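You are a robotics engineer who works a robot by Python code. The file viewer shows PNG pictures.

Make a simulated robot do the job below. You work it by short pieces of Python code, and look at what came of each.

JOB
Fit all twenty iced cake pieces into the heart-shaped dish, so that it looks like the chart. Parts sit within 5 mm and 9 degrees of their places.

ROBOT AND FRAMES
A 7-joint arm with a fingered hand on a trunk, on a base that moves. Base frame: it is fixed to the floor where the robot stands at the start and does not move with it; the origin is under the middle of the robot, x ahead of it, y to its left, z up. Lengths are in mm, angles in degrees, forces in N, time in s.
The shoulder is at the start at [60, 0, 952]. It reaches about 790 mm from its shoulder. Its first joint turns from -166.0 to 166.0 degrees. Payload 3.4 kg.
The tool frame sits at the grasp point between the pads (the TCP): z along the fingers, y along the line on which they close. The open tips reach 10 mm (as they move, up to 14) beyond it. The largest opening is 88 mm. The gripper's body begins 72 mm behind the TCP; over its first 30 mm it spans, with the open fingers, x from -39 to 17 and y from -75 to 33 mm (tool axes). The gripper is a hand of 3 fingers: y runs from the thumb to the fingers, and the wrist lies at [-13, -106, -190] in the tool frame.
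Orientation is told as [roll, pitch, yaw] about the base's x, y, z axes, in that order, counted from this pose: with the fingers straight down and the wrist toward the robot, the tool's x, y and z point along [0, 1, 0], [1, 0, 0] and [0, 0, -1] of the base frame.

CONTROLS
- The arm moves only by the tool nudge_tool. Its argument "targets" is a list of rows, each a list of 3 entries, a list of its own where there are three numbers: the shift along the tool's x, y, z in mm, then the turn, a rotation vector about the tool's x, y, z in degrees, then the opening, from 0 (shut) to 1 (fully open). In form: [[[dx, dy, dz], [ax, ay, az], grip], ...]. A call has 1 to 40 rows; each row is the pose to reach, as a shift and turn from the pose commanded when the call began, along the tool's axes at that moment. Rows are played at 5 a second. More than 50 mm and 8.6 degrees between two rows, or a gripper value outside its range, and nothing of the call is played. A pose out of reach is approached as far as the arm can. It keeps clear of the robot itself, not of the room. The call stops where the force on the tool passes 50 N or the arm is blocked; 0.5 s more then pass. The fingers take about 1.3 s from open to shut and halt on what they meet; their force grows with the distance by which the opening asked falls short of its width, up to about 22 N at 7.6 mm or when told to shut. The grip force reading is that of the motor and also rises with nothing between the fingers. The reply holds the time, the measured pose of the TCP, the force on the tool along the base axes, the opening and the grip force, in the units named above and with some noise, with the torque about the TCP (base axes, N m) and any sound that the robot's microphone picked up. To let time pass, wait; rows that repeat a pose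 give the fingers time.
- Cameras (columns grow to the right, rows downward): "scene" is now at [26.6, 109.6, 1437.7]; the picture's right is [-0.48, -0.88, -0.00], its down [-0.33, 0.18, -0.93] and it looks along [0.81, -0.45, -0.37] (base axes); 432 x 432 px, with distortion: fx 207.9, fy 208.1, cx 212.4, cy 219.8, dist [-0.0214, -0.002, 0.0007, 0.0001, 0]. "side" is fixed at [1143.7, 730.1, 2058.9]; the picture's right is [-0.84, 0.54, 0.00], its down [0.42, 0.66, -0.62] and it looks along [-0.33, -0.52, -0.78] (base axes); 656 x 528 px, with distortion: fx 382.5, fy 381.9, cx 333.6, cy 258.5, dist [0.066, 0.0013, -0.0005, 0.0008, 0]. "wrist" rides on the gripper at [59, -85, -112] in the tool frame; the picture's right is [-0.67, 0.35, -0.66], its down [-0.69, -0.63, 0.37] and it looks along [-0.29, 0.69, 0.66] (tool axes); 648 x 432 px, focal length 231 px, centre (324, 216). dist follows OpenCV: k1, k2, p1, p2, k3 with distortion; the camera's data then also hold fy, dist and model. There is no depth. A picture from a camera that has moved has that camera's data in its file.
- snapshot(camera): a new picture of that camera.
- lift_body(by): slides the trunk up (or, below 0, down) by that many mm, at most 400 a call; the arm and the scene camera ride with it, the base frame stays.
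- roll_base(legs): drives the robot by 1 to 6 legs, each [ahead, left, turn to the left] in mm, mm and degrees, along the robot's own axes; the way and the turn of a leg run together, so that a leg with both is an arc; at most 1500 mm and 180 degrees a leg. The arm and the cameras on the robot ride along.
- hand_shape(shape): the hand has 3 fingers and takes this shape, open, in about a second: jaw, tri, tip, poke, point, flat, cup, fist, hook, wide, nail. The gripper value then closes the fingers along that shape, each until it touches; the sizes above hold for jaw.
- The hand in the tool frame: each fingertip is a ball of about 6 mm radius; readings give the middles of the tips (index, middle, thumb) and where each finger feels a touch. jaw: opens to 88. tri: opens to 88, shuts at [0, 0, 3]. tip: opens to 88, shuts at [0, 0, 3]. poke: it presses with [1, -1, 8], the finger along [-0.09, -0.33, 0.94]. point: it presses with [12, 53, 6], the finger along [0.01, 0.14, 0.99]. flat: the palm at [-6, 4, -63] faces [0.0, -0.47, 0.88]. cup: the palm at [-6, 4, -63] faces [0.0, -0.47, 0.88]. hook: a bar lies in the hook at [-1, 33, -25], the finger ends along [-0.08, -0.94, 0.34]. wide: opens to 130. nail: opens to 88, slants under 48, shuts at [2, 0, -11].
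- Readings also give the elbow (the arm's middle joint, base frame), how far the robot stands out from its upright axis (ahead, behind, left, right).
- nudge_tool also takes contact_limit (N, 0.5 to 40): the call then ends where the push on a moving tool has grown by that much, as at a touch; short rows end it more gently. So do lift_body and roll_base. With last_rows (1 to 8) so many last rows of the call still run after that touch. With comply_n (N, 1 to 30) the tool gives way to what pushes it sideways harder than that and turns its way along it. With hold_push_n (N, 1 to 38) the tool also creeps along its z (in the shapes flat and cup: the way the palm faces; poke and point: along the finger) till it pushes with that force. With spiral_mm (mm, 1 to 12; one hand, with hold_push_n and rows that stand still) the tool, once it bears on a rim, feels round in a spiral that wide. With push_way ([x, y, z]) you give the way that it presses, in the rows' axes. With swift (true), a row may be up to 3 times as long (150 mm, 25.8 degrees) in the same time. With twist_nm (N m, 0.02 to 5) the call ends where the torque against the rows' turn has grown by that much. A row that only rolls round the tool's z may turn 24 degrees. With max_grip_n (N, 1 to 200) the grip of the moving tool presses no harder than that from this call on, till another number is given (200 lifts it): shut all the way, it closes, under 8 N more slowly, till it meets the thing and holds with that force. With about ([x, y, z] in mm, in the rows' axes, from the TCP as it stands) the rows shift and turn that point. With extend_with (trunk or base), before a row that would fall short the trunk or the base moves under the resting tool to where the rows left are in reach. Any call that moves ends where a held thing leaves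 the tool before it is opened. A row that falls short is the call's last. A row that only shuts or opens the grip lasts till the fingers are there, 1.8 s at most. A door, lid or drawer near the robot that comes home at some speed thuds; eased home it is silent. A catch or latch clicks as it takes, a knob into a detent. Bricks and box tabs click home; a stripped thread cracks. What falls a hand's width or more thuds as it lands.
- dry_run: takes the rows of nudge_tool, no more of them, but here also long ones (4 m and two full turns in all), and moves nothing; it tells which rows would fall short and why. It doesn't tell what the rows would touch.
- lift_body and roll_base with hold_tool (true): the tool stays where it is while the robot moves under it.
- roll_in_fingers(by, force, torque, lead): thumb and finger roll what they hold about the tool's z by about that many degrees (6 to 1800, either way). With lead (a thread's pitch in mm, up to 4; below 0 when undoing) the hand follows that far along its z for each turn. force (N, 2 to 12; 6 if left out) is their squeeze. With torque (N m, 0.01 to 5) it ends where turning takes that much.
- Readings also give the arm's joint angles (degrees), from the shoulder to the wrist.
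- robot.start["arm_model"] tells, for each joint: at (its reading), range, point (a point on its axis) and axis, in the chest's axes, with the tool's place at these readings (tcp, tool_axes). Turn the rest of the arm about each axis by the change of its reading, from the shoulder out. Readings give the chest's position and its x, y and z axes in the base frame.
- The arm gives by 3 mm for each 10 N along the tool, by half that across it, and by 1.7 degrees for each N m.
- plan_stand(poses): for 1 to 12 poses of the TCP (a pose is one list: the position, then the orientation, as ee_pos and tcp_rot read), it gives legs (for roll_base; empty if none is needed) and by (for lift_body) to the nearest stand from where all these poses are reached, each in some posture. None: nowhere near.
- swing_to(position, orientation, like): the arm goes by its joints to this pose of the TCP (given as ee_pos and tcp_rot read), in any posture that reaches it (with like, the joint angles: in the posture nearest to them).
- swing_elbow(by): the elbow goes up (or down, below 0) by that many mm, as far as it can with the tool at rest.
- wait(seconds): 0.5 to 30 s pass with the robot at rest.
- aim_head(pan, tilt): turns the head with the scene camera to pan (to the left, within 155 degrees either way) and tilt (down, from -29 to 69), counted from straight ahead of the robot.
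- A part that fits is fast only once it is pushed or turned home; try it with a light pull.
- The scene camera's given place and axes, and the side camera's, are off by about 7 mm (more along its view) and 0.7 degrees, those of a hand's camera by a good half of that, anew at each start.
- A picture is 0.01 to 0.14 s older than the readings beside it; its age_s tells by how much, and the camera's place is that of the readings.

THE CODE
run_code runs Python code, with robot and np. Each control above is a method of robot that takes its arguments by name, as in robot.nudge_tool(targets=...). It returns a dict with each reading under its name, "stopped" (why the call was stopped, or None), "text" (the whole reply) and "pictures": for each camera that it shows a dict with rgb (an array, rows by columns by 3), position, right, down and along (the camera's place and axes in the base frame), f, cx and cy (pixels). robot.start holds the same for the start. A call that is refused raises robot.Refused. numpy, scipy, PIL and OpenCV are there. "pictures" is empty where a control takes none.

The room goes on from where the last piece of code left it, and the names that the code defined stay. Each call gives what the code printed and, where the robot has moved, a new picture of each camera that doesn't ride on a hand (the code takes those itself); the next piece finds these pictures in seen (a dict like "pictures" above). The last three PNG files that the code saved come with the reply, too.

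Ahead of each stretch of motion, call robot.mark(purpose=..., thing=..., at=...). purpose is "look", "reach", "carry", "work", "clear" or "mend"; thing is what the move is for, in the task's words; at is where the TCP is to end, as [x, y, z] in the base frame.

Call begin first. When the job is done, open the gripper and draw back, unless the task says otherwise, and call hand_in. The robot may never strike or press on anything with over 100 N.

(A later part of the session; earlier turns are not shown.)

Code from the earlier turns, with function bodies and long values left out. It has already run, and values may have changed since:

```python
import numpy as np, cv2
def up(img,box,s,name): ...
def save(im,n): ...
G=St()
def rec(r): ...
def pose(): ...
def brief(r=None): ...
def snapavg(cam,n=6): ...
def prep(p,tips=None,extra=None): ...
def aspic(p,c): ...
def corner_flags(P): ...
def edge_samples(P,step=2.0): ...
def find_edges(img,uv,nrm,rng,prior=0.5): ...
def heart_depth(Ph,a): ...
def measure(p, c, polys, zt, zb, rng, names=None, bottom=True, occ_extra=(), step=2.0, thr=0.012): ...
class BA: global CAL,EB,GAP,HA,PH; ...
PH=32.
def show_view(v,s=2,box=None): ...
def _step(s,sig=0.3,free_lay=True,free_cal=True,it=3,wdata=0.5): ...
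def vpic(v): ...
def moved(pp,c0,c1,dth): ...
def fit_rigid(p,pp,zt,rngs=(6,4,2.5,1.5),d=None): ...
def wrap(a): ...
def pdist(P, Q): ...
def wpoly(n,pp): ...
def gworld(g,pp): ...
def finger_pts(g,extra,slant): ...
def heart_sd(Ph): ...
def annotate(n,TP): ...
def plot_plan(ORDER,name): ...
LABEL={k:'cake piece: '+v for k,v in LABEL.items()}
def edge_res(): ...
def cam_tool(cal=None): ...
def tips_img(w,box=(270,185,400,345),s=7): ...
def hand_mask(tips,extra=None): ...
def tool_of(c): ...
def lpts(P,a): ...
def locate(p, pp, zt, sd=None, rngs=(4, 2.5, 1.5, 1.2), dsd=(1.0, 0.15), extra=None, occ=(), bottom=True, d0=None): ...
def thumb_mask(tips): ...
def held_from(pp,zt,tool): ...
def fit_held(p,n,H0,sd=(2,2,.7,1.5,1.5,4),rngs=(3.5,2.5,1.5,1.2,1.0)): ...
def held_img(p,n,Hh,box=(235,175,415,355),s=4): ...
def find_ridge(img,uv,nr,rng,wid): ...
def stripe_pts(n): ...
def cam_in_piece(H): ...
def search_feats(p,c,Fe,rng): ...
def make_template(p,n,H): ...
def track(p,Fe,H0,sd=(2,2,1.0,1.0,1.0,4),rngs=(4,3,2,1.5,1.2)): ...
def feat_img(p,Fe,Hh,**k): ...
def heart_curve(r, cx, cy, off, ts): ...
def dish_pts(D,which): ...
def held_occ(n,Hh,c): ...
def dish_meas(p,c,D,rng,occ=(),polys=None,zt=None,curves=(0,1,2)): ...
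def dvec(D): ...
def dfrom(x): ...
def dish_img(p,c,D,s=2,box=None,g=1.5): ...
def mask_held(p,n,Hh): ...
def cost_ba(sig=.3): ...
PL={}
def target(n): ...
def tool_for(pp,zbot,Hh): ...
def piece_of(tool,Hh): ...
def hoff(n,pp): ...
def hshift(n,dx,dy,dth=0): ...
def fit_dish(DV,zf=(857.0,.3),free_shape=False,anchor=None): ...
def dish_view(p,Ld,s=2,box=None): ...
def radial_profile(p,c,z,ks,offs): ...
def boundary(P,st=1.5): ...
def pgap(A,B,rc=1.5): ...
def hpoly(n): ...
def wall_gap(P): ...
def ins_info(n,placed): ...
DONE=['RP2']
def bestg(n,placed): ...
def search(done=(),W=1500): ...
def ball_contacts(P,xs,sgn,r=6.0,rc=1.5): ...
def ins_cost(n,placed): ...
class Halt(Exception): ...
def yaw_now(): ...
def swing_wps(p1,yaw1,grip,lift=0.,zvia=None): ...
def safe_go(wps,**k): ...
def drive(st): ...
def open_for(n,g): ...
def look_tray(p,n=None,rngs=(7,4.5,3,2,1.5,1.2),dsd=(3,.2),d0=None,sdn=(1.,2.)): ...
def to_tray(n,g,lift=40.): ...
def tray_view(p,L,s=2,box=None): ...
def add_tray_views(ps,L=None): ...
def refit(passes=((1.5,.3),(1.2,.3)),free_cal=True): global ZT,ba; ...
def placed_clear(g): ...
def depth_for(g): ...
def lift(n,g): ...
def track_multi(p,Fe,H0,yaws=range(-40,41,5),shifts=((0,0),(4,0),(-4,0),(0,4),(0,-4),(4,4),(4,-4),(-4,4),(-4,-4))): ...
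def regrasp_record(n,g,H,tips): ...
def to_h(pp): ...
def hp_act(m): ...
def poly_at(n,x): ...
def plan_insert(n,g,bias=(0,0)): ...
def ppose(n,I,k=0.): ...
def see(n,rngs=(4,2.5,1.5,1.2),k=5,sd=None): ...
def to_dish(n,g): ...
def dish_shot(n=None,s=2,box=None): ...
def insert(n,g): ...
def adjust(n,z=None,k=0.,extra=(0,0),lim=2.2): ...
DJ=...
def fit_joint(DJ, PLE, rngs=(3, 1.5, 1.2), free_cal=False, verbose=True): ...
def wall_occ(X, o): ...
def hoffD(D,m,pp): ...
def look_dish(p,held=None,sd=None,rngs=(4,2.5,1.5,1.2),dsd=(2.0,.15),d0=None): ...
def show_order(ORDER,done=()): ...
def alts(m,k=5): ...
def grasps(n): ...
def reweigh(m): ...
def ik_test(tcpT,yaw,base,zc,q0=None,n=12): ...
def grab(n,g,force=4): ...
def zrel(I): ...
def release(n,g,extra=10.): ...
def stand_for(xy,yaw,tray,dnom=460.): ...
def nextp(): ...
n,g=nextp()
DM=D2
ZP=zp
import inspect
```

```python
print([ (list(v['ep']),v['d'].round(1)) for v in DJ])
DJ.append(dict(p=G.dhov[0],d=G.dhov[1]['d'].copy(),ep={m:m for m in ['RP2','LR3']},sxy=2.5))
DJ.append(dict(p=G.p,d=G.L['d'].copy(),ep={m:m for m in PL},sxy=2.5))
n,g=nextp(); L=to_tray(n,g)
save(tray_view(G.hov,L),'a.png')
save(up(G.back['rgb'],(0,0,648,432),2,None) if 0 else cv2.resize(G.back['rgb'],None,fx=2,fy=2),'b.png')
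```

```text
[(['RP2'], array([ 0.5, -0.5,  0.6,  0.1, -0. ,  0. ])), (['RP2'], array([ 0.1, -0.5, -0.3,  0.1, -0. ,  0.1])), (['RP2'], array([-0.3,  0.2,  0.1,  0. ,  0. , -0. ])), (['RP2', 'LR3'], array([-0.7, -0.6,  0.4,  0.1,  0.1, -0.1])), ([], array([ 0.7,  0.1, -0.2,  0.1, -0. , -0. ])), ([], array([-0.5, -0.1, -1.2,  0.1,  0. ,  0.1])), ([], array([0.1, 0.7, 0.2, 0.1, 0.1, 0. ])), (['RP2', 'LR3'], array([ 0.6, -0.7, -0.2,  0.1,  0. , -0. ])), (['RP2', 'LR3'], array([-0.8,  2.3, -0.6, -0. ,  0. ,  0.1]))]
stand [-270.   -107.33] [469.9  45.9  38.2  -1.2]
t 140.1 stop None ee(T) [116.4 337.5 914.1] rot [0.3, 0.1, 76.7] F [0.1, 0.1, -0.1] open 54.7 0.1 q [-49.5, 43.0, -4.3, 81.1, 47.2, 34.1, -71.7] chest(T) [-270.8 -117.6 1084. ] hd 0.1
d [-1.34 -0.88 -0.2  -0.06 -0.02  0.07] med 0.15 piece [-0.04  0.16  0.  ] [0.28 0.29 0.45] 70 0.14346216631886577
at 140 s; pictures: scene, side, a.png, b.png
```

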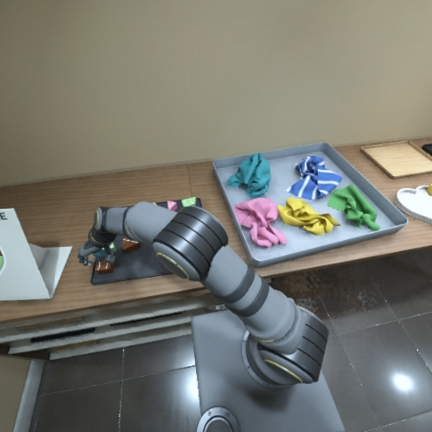

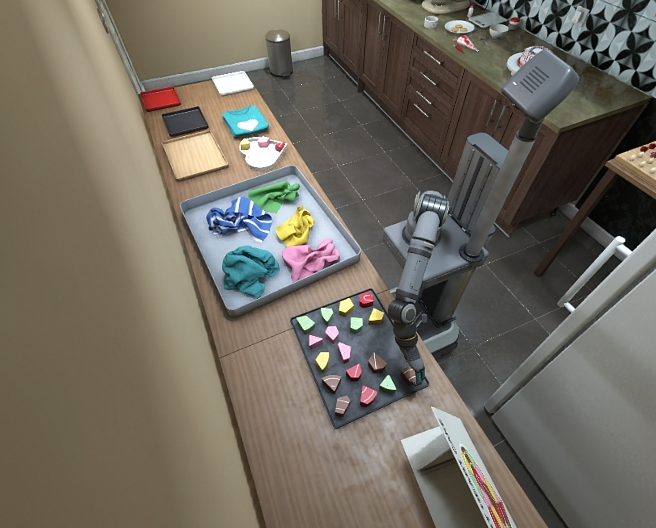

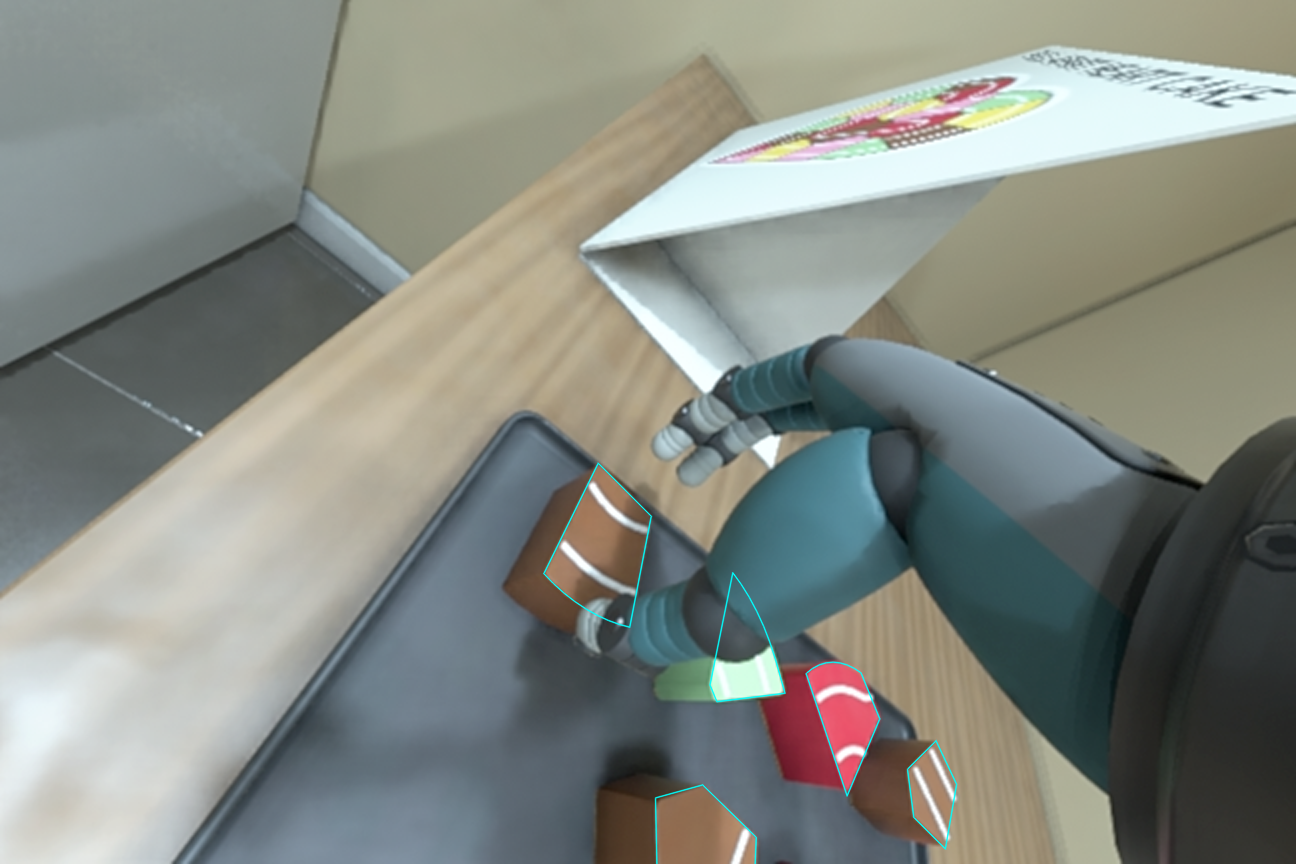

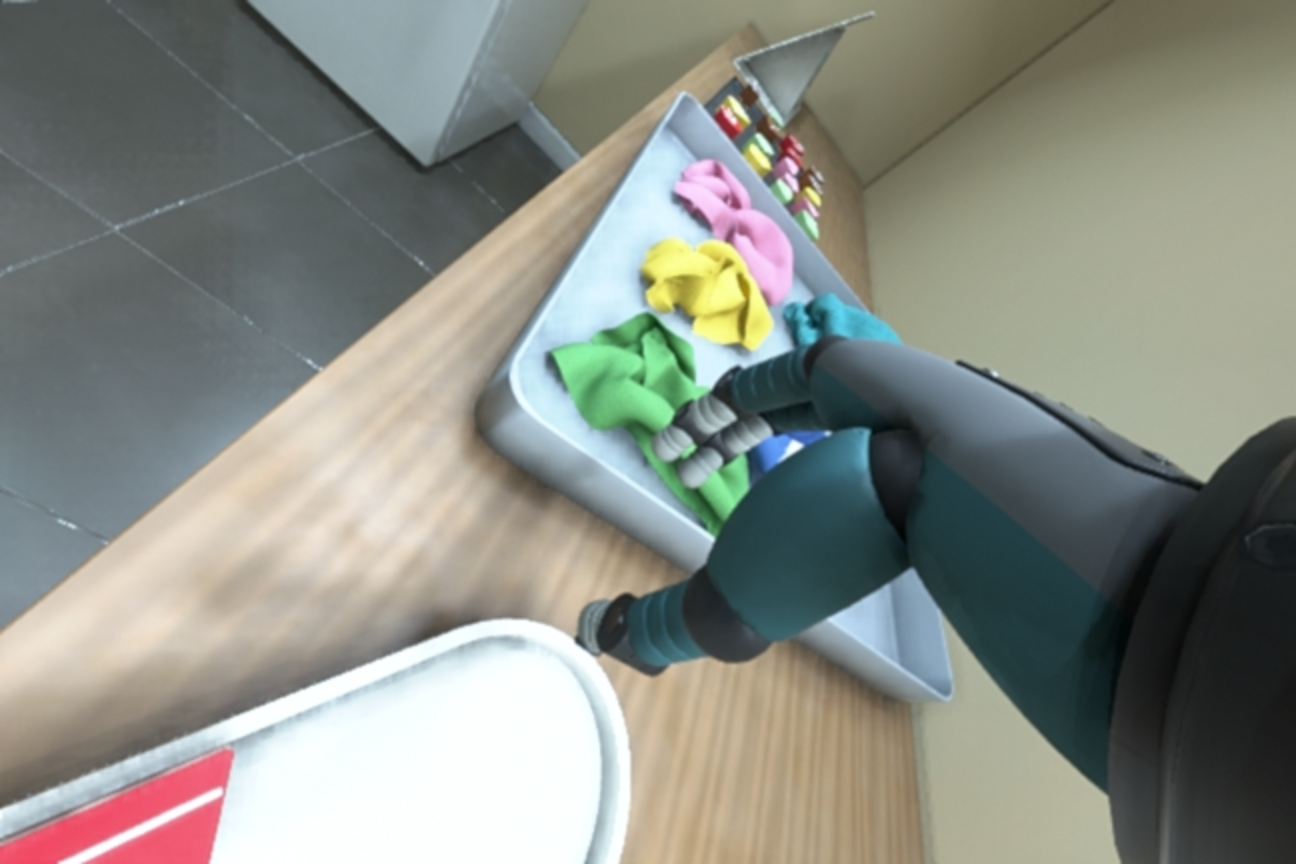

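```python
grab(n,g); lift(n,g)
D_,ZP_,PL_,C_=fit_joint(DJ,dict(PL))
print(D_['pose']-DM['pose'],{m:hoffD(D_,m,PL_[m]) for m in PL_},[v['d'].round(1) for v in DJ[-3:]])
```

```text
at grasp, error in tool axes [-0.15 -0.07  0.28] yaw -0.12
closed 43.0 of 47.5 3.6 touch [[5.3, 22.8, 2.9], [-9.0, 22.3, 3.2], [0.0, -24.3, 3.1]] moved [ 0.03 -0.53  0.13  0.08  0.09 -0.15] 0.07 [41, 52, 17, 29] [40, 59, 17, 29]
lifted 42.7 3.8 [ 0.05 -0.57 -0.45  1.13  0.17 -0.08] 0.13 [41, 49, 17, 29] tilt [-0.48  1.58] top z in tool -2.8
a 139.21 {'r': 69.61, 'zf': 857.03, 'zr': 874.4, 'o1': 0.16, 'o2': 7.76, 'ZP': 858.68} sd [0.11 0.32 0.29 0.09 0.09 0.29] cal [-5.39  0.05  4.54 -0.16  0.07 -0.37  0.  ] [0.16, 0.14, 0.17, 0.18, 0.15, 0.14, 0.15, 0.16, 0.18, 0.17, 0.22]
mean res by kind [0.0, 0.1, -0.05, -0.24, 0.16]
[ 0.31 -0.09  0.02] {'RP2': array([ 0.07, -1.09, -0.45]), 'LR3': array([-1.3 ,  0.98,  0.31]), 'RY1': array([-0.54,  0.14, -1.21])} [array([-0.9,  2.9, -0.6, -0. ,  0. ,  0. ]), array([-0.9,  2.9, -0.6, -0. ,  0. ,  0. ]), array([-1.2,  3.3, -0.7, -0.1,  0. ,  0.1])]
at 145 s; pictures: scene, side, a.png
```

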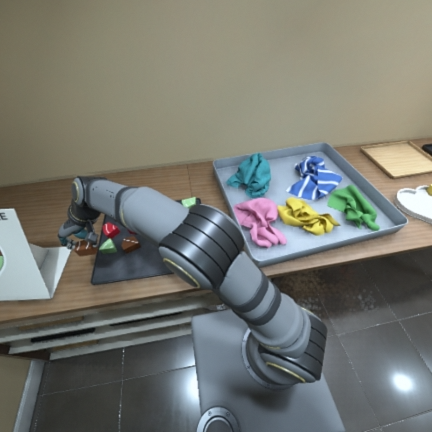

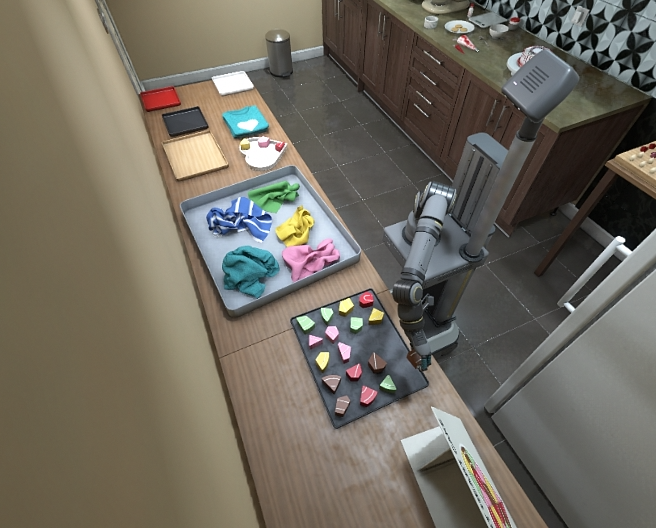

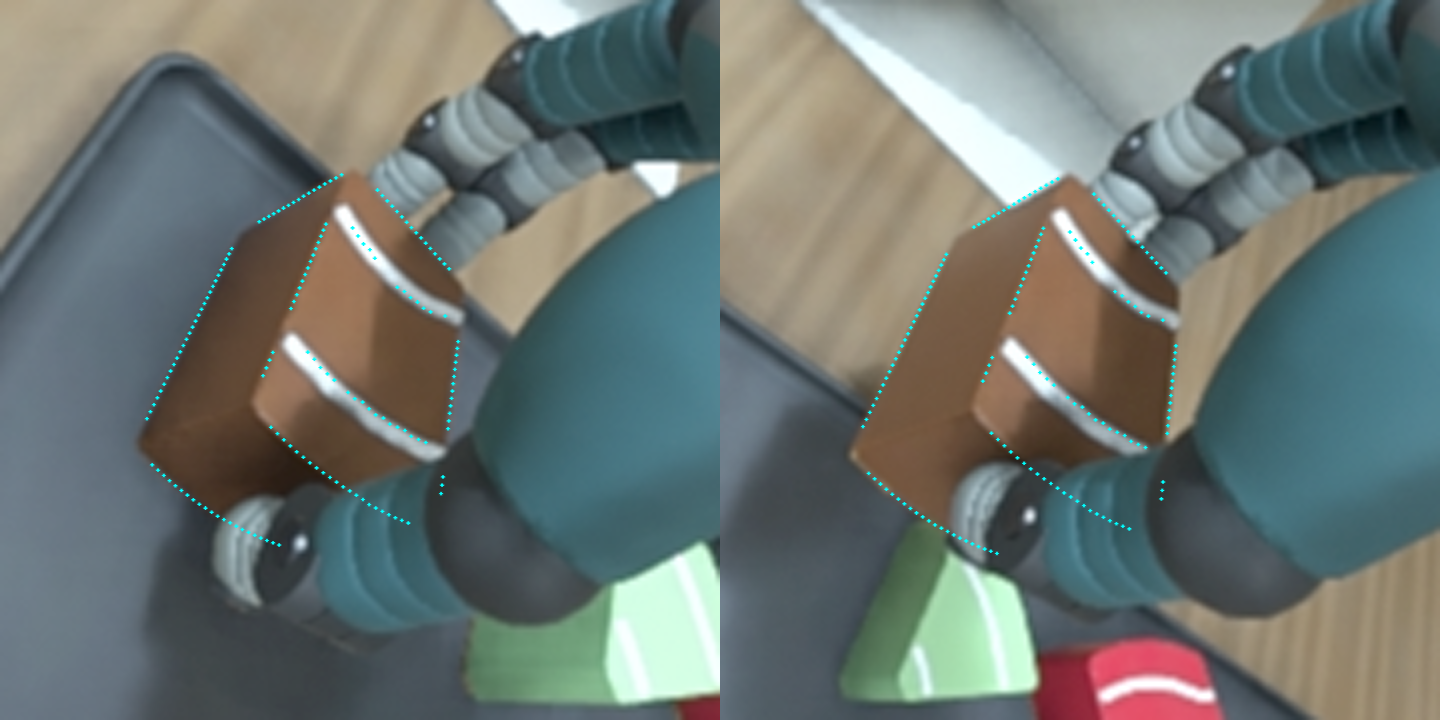

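```python
to_dish(n,g)
save(dish_shot(n,2),'a.png')
```

```text
{'x': [0.1, -0.41, -0.34], 'e': [-0.64, -0.77], 'dist': 3.51, 'mode': 1, 'clear': 2.3, 'fc': np.float64(0.8), 'rc': np.float64(-20.2), 'ztcp': 885.0, 'mingap': 0.3}
stand [ -306.   -1254.64] [461.   10.8  80.1   3.9] yaw 91
t 153.2 stop None ee(T) [  191.9 -1063.7   925.5] rot [-0.4, -1.2, 83.6] F [-0.5, -0.2, -0.7] open 42.7 4.3 q [-17.8, 38.4, -9.6, 87.5, 52.8, 59.8, -110.6] chest(T) [ -307.8 -1258.9  1083.5] hd -0.07
  held [-0.2  0.2  0.2 -0.2  0.1  0.3] 0.15 [42, 49, 17, 18] | dish d [-0.4  1.4  0.7] 0.15 255 | off [-2.18 -3.9  -0.71] z 897.3 tilt [0.2 0. ] {'RP2': [-0.1, 0.7, 0.4]}
at 153 s; pictures: scene, side, a.png
```

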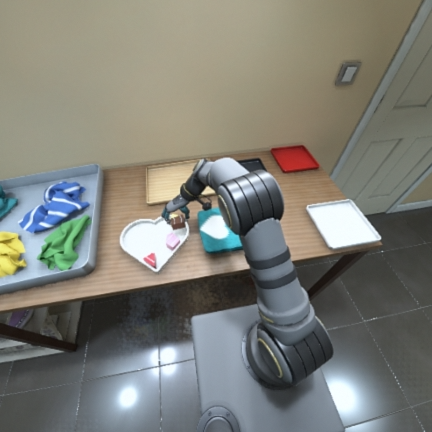

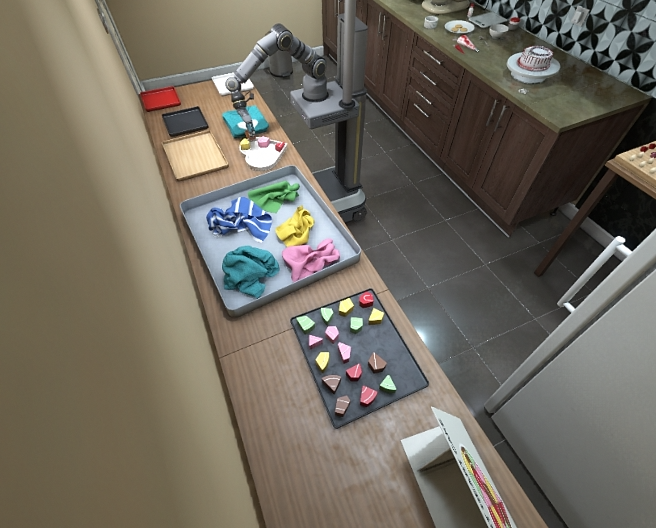

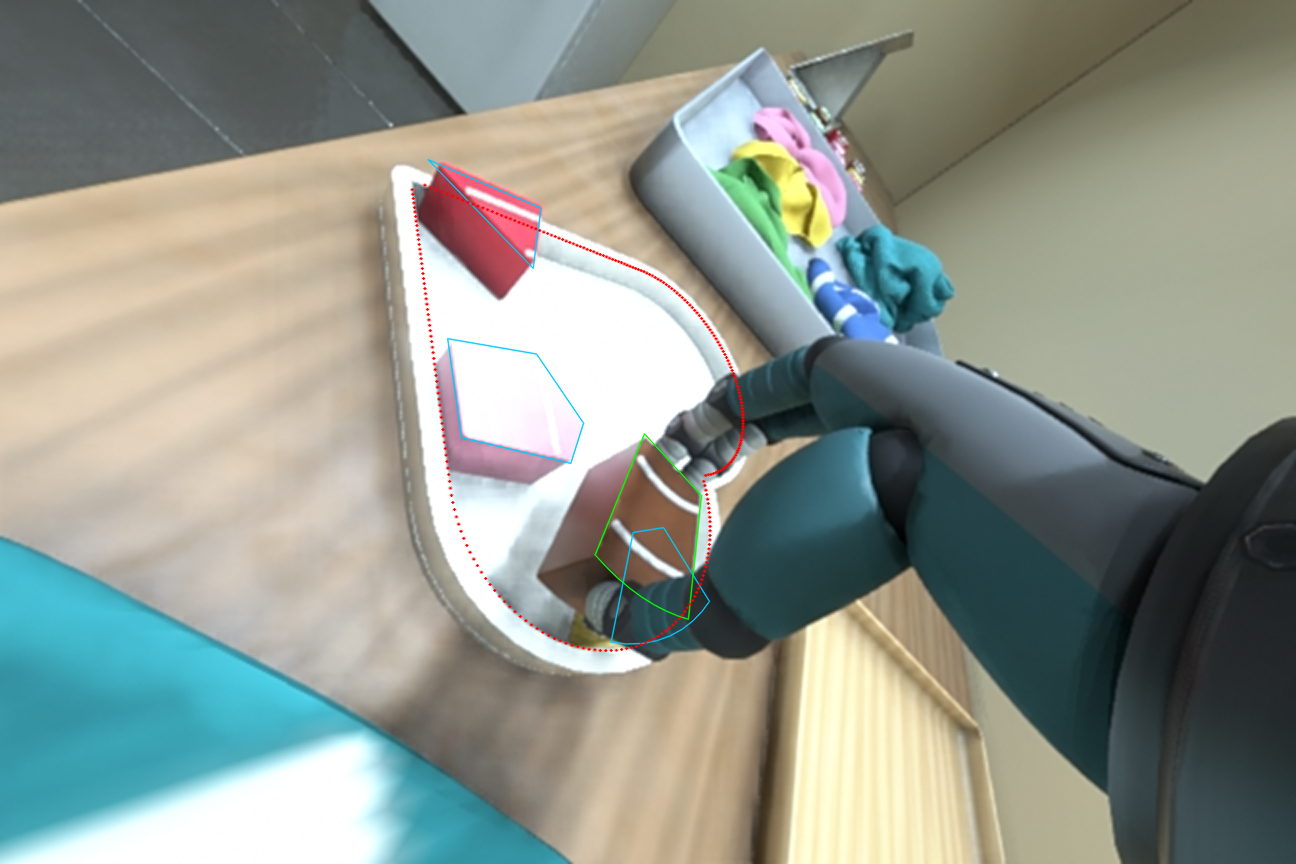

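```python
src=inspect.getsource(locate).replace("d0=None):","d0=None,dm=None):").replace("    if d0 is not None: x[:6]=d0\n","    xm=np.zeros(len(x))\n    if dm is not None: xm[:6]=dm; x[:6]=dm\n    if d0 is not None: x[:6]=d0\n").replace("+x/pr**2)","+(x-xm)/pr**2)")
SRC={'locate':src}; exec(src)
src=inspect.getsource(look_dish).replace("d0=None):","d0=None):\n    dm=getattr(G,'dm',None)\n    if dm is not None: dsd=(.6,.08)").replace("d0=d0,","d0=d0,dm=dm,")
SRC['look_dish']=src; exec(src)
_to_dish=to_dish
def to_dish(n,g):
    G.dm=None; _to_dish(n,g); G.dm=G.L['d'].copy()
G.dm=G.L['d'].copy()
insert(n,g); brief()
save(dish_shot(n,3,(170,80,430,360)),'a.png')
```

```text
stop: None [0.3, 0.2, -1.1] zr 858.7
  held [ 0.5 -1.  -1.4  0.5 -0.2 -0.1] 0.27 [30, 35, 16, 19] | dish d [ 0.9  1.4 -0.4] 0.15 215 | off [ 0.84 -1.07 -0.1 ] z 859.3 tilt [0.1 0.3] {'RP2': [-0.0, 0.6, 0.4]}
t 155.7 stop None ee(T) [  195.7 -1067.    887.3] rot [-0.5, -1.5, 84.1] F [0.3, 0.2, -1.1] open 42.7 3.6 q [-17.3, 44.0, -9.7, 86.5, 56.0, 57.7, -115.7] chest(T) [ -307.7 -1259.   1084. ] hd -0.07
at 156 s; pictures: scene, side, a.png
```

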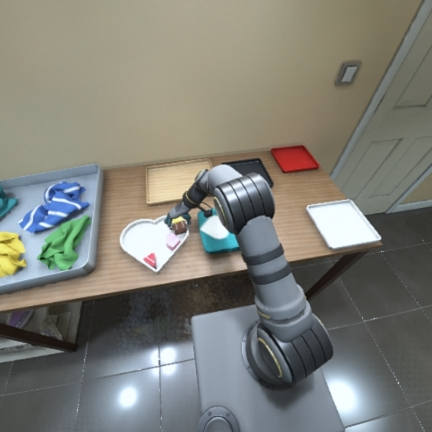

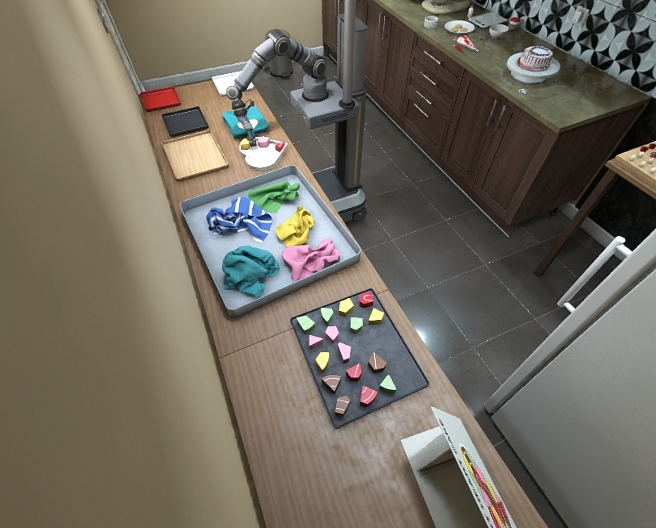

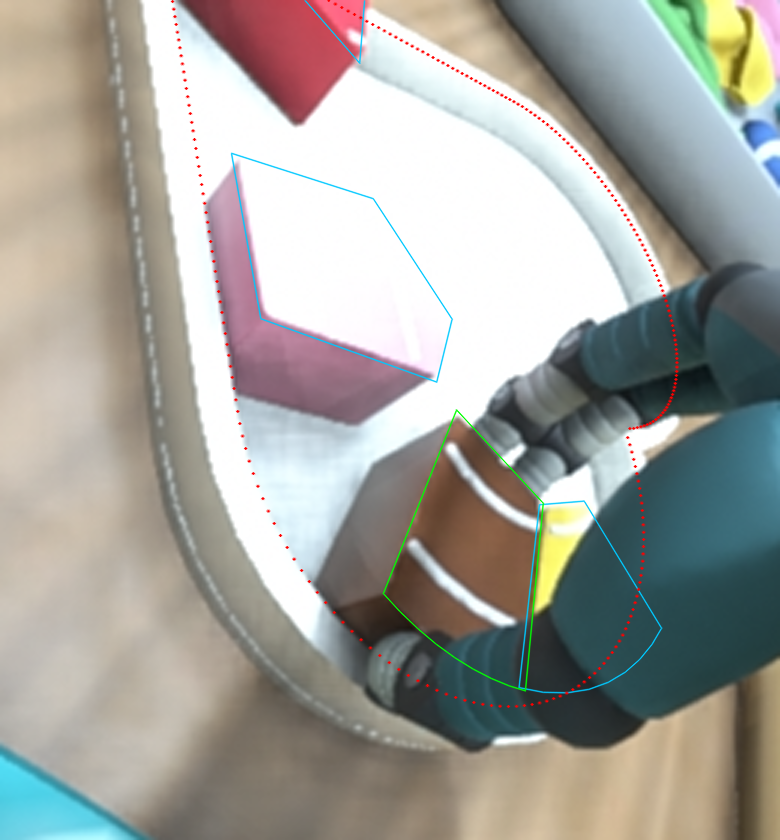

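```python
G.H0=track(G.wc,G.Fe,G.Ha)['H']; print(G.H0[0],G.H[0])
def see(n,rngs=(4,2.5,1.5,1.2),k=5,sd=None,hsd=(.6,.25,.2,.8,1.2,3)):
    p=prep(snapavg('wrist',k)); F=track(p,G.Fe,G.H0,sd=hsd); G.H=F['H']; L=look_dish(p,(n,G.H),sd,rngs=rngs,dsd=(2.5,.15)); pc=piece_of(L['tool'],G.H); G.p,G.L,G.pc=p,L,pc
    mv={m:np.round(L['pp'][m]-PL[m],1).tolist() for m in PL if np.abs((L['pp'][m]-PL[m])*[1,1,.5]).max()>.45}
    print('  held',F['x'].round(1),F['med'],F['n'],'| dish d',L['d'][:3].round(1),round(L['med'],2),L['nex'],'| off',hoff(n,pc[0]),'z',round(pc[1],1),'tilt',pc[2].round(1),mv)
    return L,pc
_lift=lift
def lift(n,g): _lift(n,g); G.H0=G.H
see(n)
save(feat_img(G.p,G.Fe,G.H),'a.png')
```

```text
[-0.46 -1.43 -2.8 ] [-0.13 -2.22 -3.98]
  held [-0.1  0.  -0.   0.   0.2  0. ] 0.16 [32, 39, 17, 19] | dish d [ 0.9  1.3 -0.4] 0.16 227 | off [-0.06 -0.76  0.  ] z 858.3 tilt [ 0.3 -0. ] {'RP2': [-0.1, 0.6, 0.4]}
at 156 s; pictures: a.png
```

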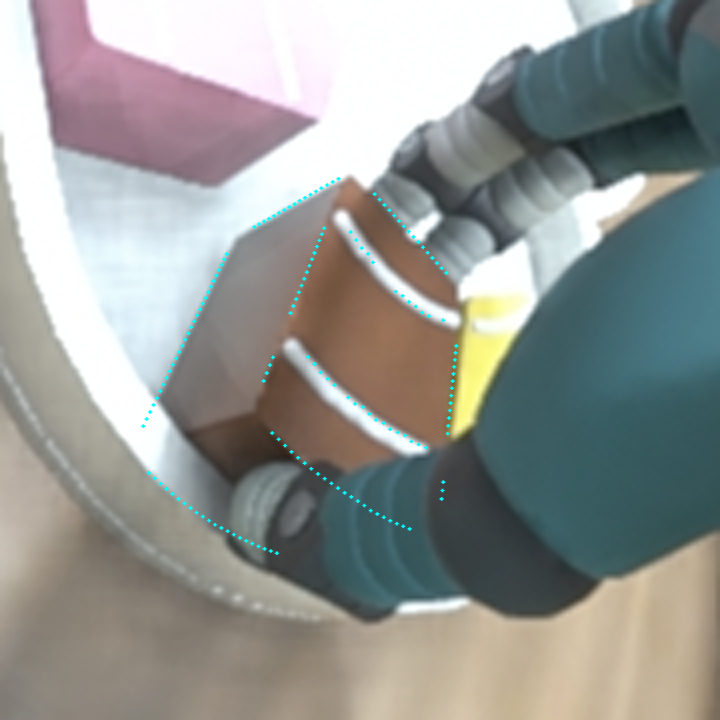

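```python
def release(n,g,extra=10.):
    robot.mark(purpose='clear',thing=LABEL[n],at=(pose()[0]+[0,0,45]).round(0).tolist())
    og=(G.last['opening']+extra)/88; r=rec(robot.nudge_tool(targets=[[[0,0,0],[0,0,0],og]])); G.grip=og; G.pc0=G.pc
    after_release(n,r)
def after_release(n,r):
    p=prep(snapavg('wrist',5)); H0=held_from(G.pc0[0],ZP+PH,G.L['tool']); L=look_dish(p,(n,H0),dsd=(2.5,.15))
    H0=held_from(G.pc0[0],ZP+PH,L['tool']); s=.5 if G.pc0[1]<ZP+4 else .9
    F=track(p,G.Fe,H0,sd=(s,s,1.0,.8,.8,2),rngs=(5,3.5,2.5,1.5,1.2)); pc=piece_of(L['tool'],F['H'])
    PL[n]=pc[0]; L=look_dish(p,sd={n:(.3,.8)},dsd=(2.5,.15)); PL.update(L['pp']); G.p,G.L=p,L; G.Hrel=F['H']
    if n not in DONE: DONE.append(n)
    print('released',n,'touch',r.get('touch'),'track',hoff(n,pc[0]),'off',hoff(n,PL[n]),'z',round(pc[1],1),'tilt',pc[2].round(1),F['med'],F['n'])
release(n,g)
save(np.hstack([feat_img(G.p,G.Fe,G.Hrel),dish_shot(None,4,(235,175,415,355))]),'a.png')
```

```text
released RB1 touch None track [-0.25 -0.98 -0.04] off [ 0.26 -1.3   0.21] z 857.0 tilt [-0.3  0. ] 0.15 [30, 56, 17, 21]
at 157 s; pictures: scene, side, a.png
```

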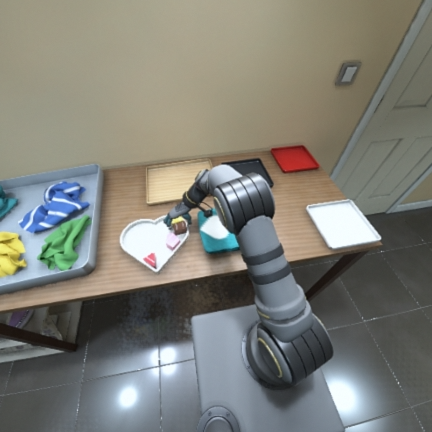

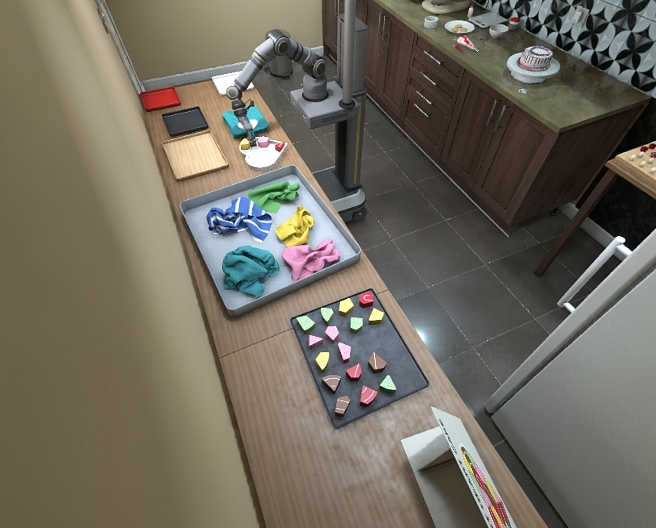

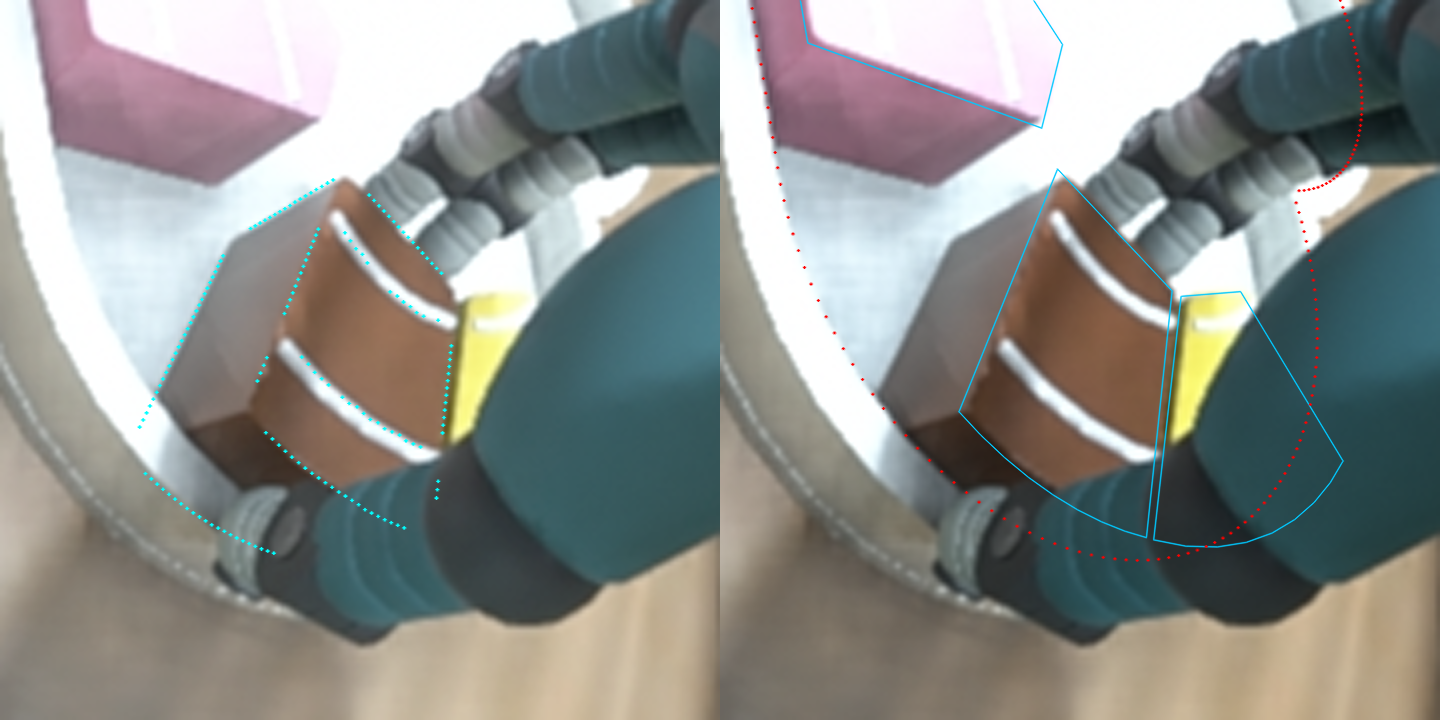

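```python
src=inspect.getsource(fit_joint).replace("x0[8]=857.2; sd[8]=.7;","x0[8]=857.2; sd[8]=.02; x0[5]=873.9; sd[5]=.3; x0[4]=856.8; sd[4]=.3;"); SRC['fit_joint']=src; exec(src)
DJ.append(dict(p=G.dhov[0],d=G.dhov[1]['d'].copy(),ep={m:m for m in ['RP2','LR3','RY1']},sxy=2.5))
DJ.append(dict(p=G.p,d=G.L['d'].copy(),ep={m:m for m in PL},sxy=2.5))
D_,ZP_,PL_,C_=fit_joint(DJ,dict(PL))
print(D_['pose']-DM['pose'],{m:hoffD(D_,m,PL_[m]) for m in PL_},[v['d'].round(1) for v in DJ[-4:]])
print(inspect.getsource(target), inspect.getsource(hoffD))
```

```text
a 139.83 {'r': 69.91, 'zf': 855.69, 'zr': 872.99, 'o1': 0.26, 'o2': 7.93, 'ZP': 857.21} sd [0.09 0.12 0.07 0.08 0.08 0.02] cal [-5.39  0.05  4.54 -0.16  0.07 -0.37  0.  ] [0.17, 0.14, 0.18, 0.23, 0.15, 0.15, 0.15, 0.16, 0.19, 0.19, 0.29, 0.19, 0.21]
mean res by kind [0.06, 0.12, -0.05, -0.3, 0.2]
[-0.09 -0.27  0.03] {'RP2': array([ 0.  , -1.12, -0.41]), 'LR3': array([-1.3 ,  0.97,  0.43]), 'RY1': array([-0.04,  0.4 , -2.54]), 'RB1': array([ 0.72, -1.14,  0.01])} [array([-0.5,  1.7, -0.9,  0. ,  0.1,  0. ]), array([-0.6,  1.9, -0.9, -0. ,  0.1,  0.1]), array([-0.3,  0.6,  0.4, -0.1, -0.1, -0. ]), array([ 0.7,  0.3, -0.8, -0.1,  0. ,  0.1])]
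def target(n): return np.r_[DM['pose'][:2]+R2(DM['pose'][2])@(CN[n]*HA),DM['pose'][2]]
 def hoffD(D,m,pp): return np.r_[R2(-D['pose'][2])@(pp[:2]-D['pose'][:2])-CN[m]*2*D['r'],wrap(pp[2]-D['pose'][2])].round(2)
at 157 s; pictures: none, as the robot has not moved
```

```python
src=SRC['fit_joint'].replace("x0[8]=857.2; sd[8]=.02; x0[5]=873.9; sd[5]=.3; x0[4]=856.8; sd[4]=.3;","x0[8]=857.2; sd[8]=.7; x0[5]=873.9; sd[5]=.02;"); SRC['fit_joint']=src; exec(src)
n,g=nextp(); L=to_tray(n,g)
save(tray_view(G.hov,L),'a.png')
```

```text
stand [-282.    -54.73] [465.6  38.8  14.2  -1.7]
t 167.8 stop None ee(T) [194.1 329.  914.9] rot [0.1, -0.2, 45.4] F [0.3, -0.1, 0.1] open 52.1 0.0 q [-49.4, 43.3, -14.4, 82.1, 43.5, 23.8, -45.7] chest(T) [-287.3  -68.3 1084. ] hd 0.36
d [ 0.41  0.84  0.31 -0.09  0.02  0.01] med 0.13 piece [-0.11  0.12 -0.2 ] [0.22 0.22 0.39] 66 0.12554083930806526
at 168 s; pictures: scene, side, a.png
```

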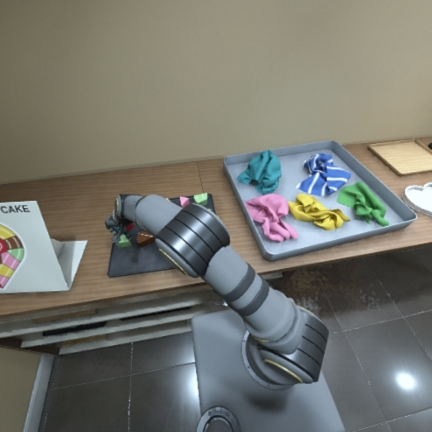

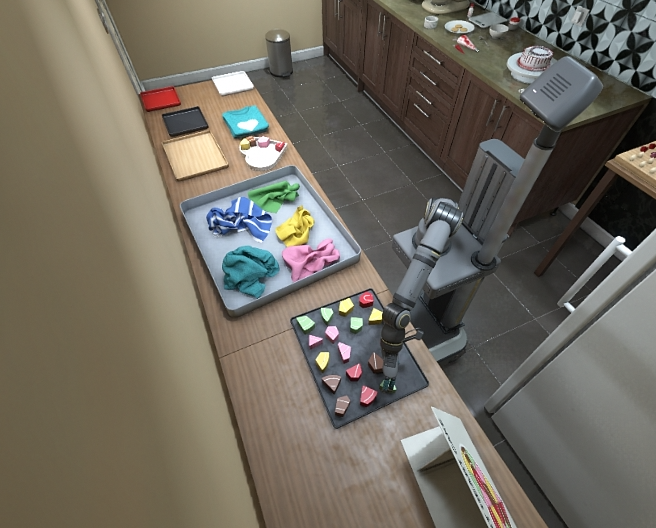

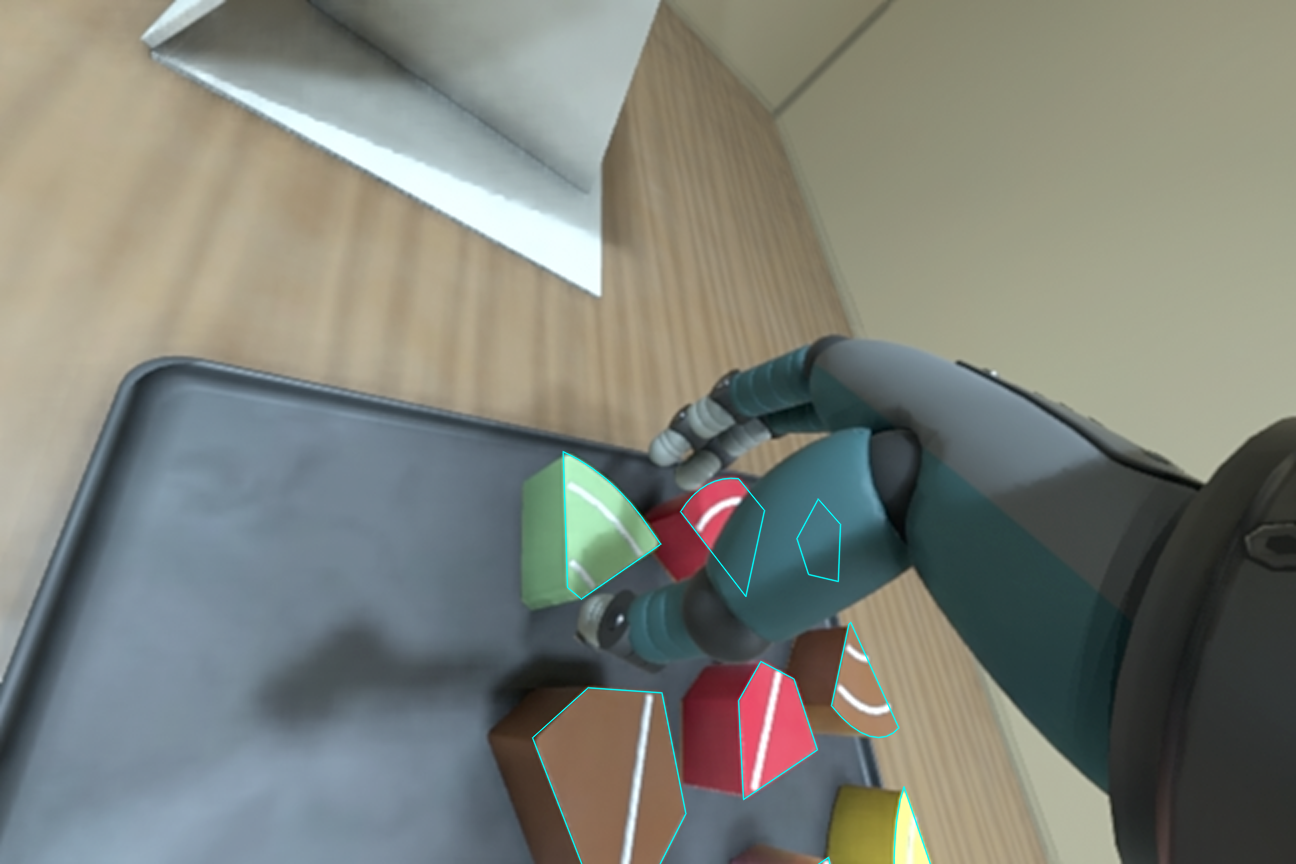

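```python
grab(n,g); lift(n,g)
print(plan_insert(n,g))
```

```text
at grasp, error in tool axes [-0.46 -0.09 -0.24] yaw 0.09
closed 38.3 of 43.3 4.4 touch [[4.6, 22.1, 3.8], [-7.0, 19.5, 3.4], [-0.3, -21.8, 3.6]] moved [ 0.31 -0.62  0.   -0.43 -0.5  -1.05] 0.1 [29, 58, 18, 24] [29, 60, 28, 24]
lifted 38.1 4.4 [ 0.46 -0.14  0.01  0.57 -1.13 -0.04] 0.16 [28, 58, 15, 24] tilt [ 1.42 -0.13] top z in tool -2.0
{'x': array([-0.61, -1.03,  0.04]), 'e': array([ 0.87, -0.5 ]), 'dist': 4.002033529868101, 'mode': 2, 'clear': 2.0, 'fc': np.float64(-2.0), 'rc': np.float64(-25.5), 'ztcp': 899.3, 'mingap': 0.25}
at 173 s; pictures: scene, side, a.png
```

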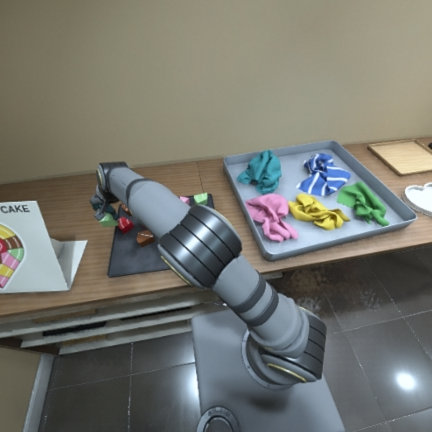

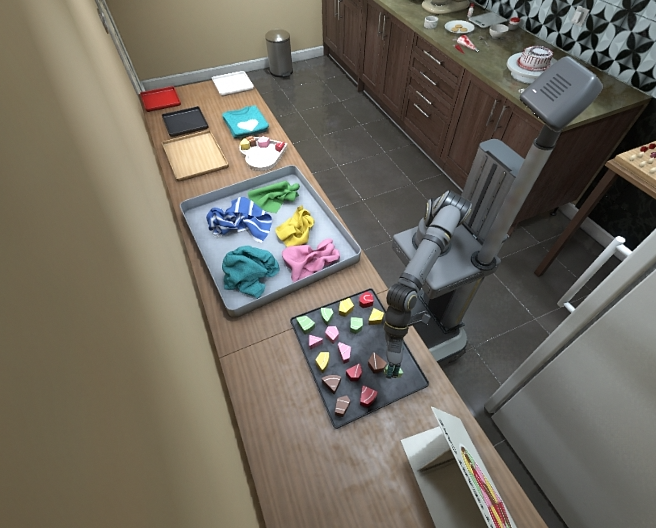

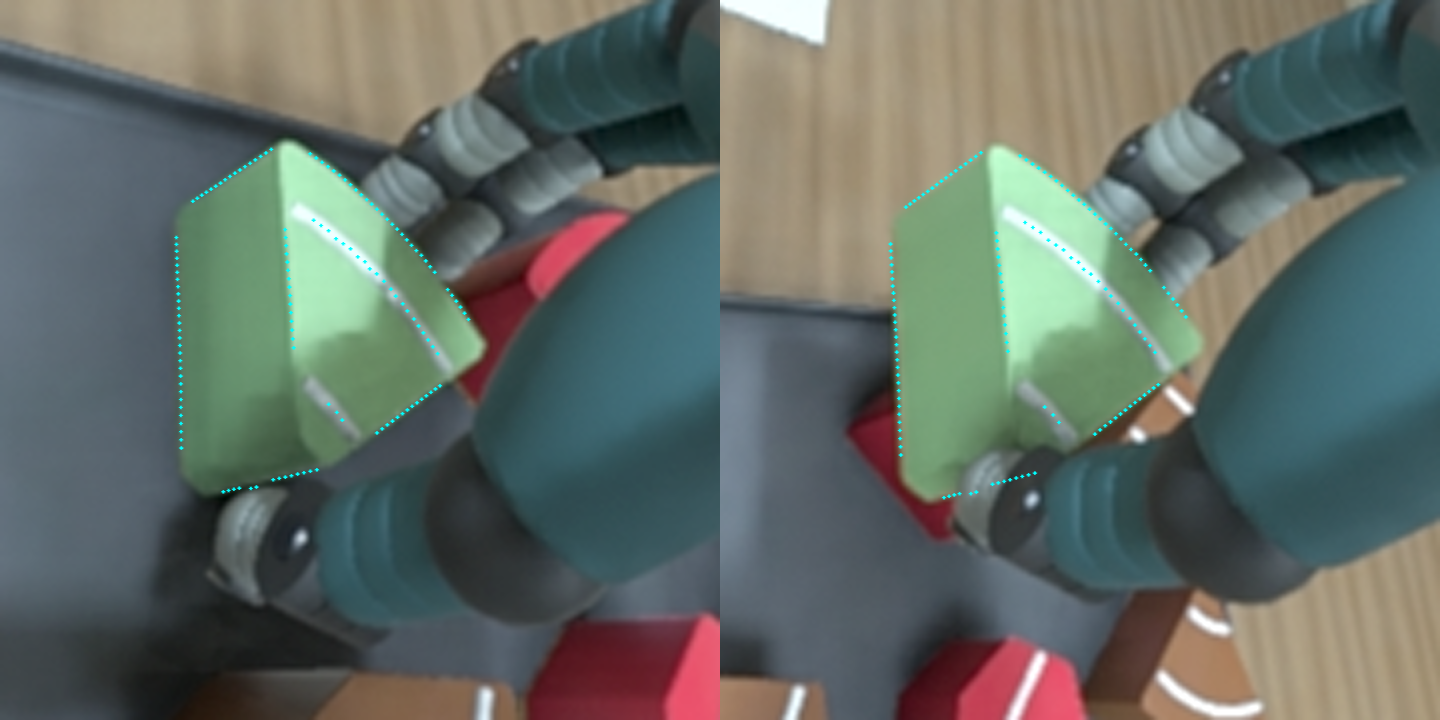

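```python
to_dish(n,g)
save(dish_shot(n,2),'a.png')
```

```text
{'x': [-0.61, -1.03, 0.04], 'e': [0.87, -0.5], 'dist': 4.0, 'mode': 2, 'clear': 2.0, 'fc': np.float64(-2.0), 'rc': np.float64(-25.5), 'ztcp': 899.3, 'mingap': 0.25}
stand [-252.   -690.52] [479.4 -34.8 -85.    1.4] yaw -120
t 182.1 stop None ee(T) [  160.3 -1063.    923.3] rot [1.2, 0.5, -127.1] F [0.5, -0.4, -0.3] open 38.0 3.6 q [-5.0, 63.7, -66.5, 81.7, 24.0, 54.2, 70.0] chest(T) [-251.9 -687.4 1084.4] hd -0.01
  held [ 0.6  0.1 -0.1  0.2 -0.6  0.3] 0.17 [24, 59, 17, 24] | dish d [-2.6  0.8  1. ] 0.18 128 | off [ 4.37 -3.67 -0.09] z 894.6 tilt [ 0.  -0.8] {'LR3': [-0.0, 0.8, 0.4], 'RY1': [-0.4, 0.3, -0.9], 'RB1': [-0.6, -0.6, -0.4]}
at 182 s; pictures: scene, side, a.png
```

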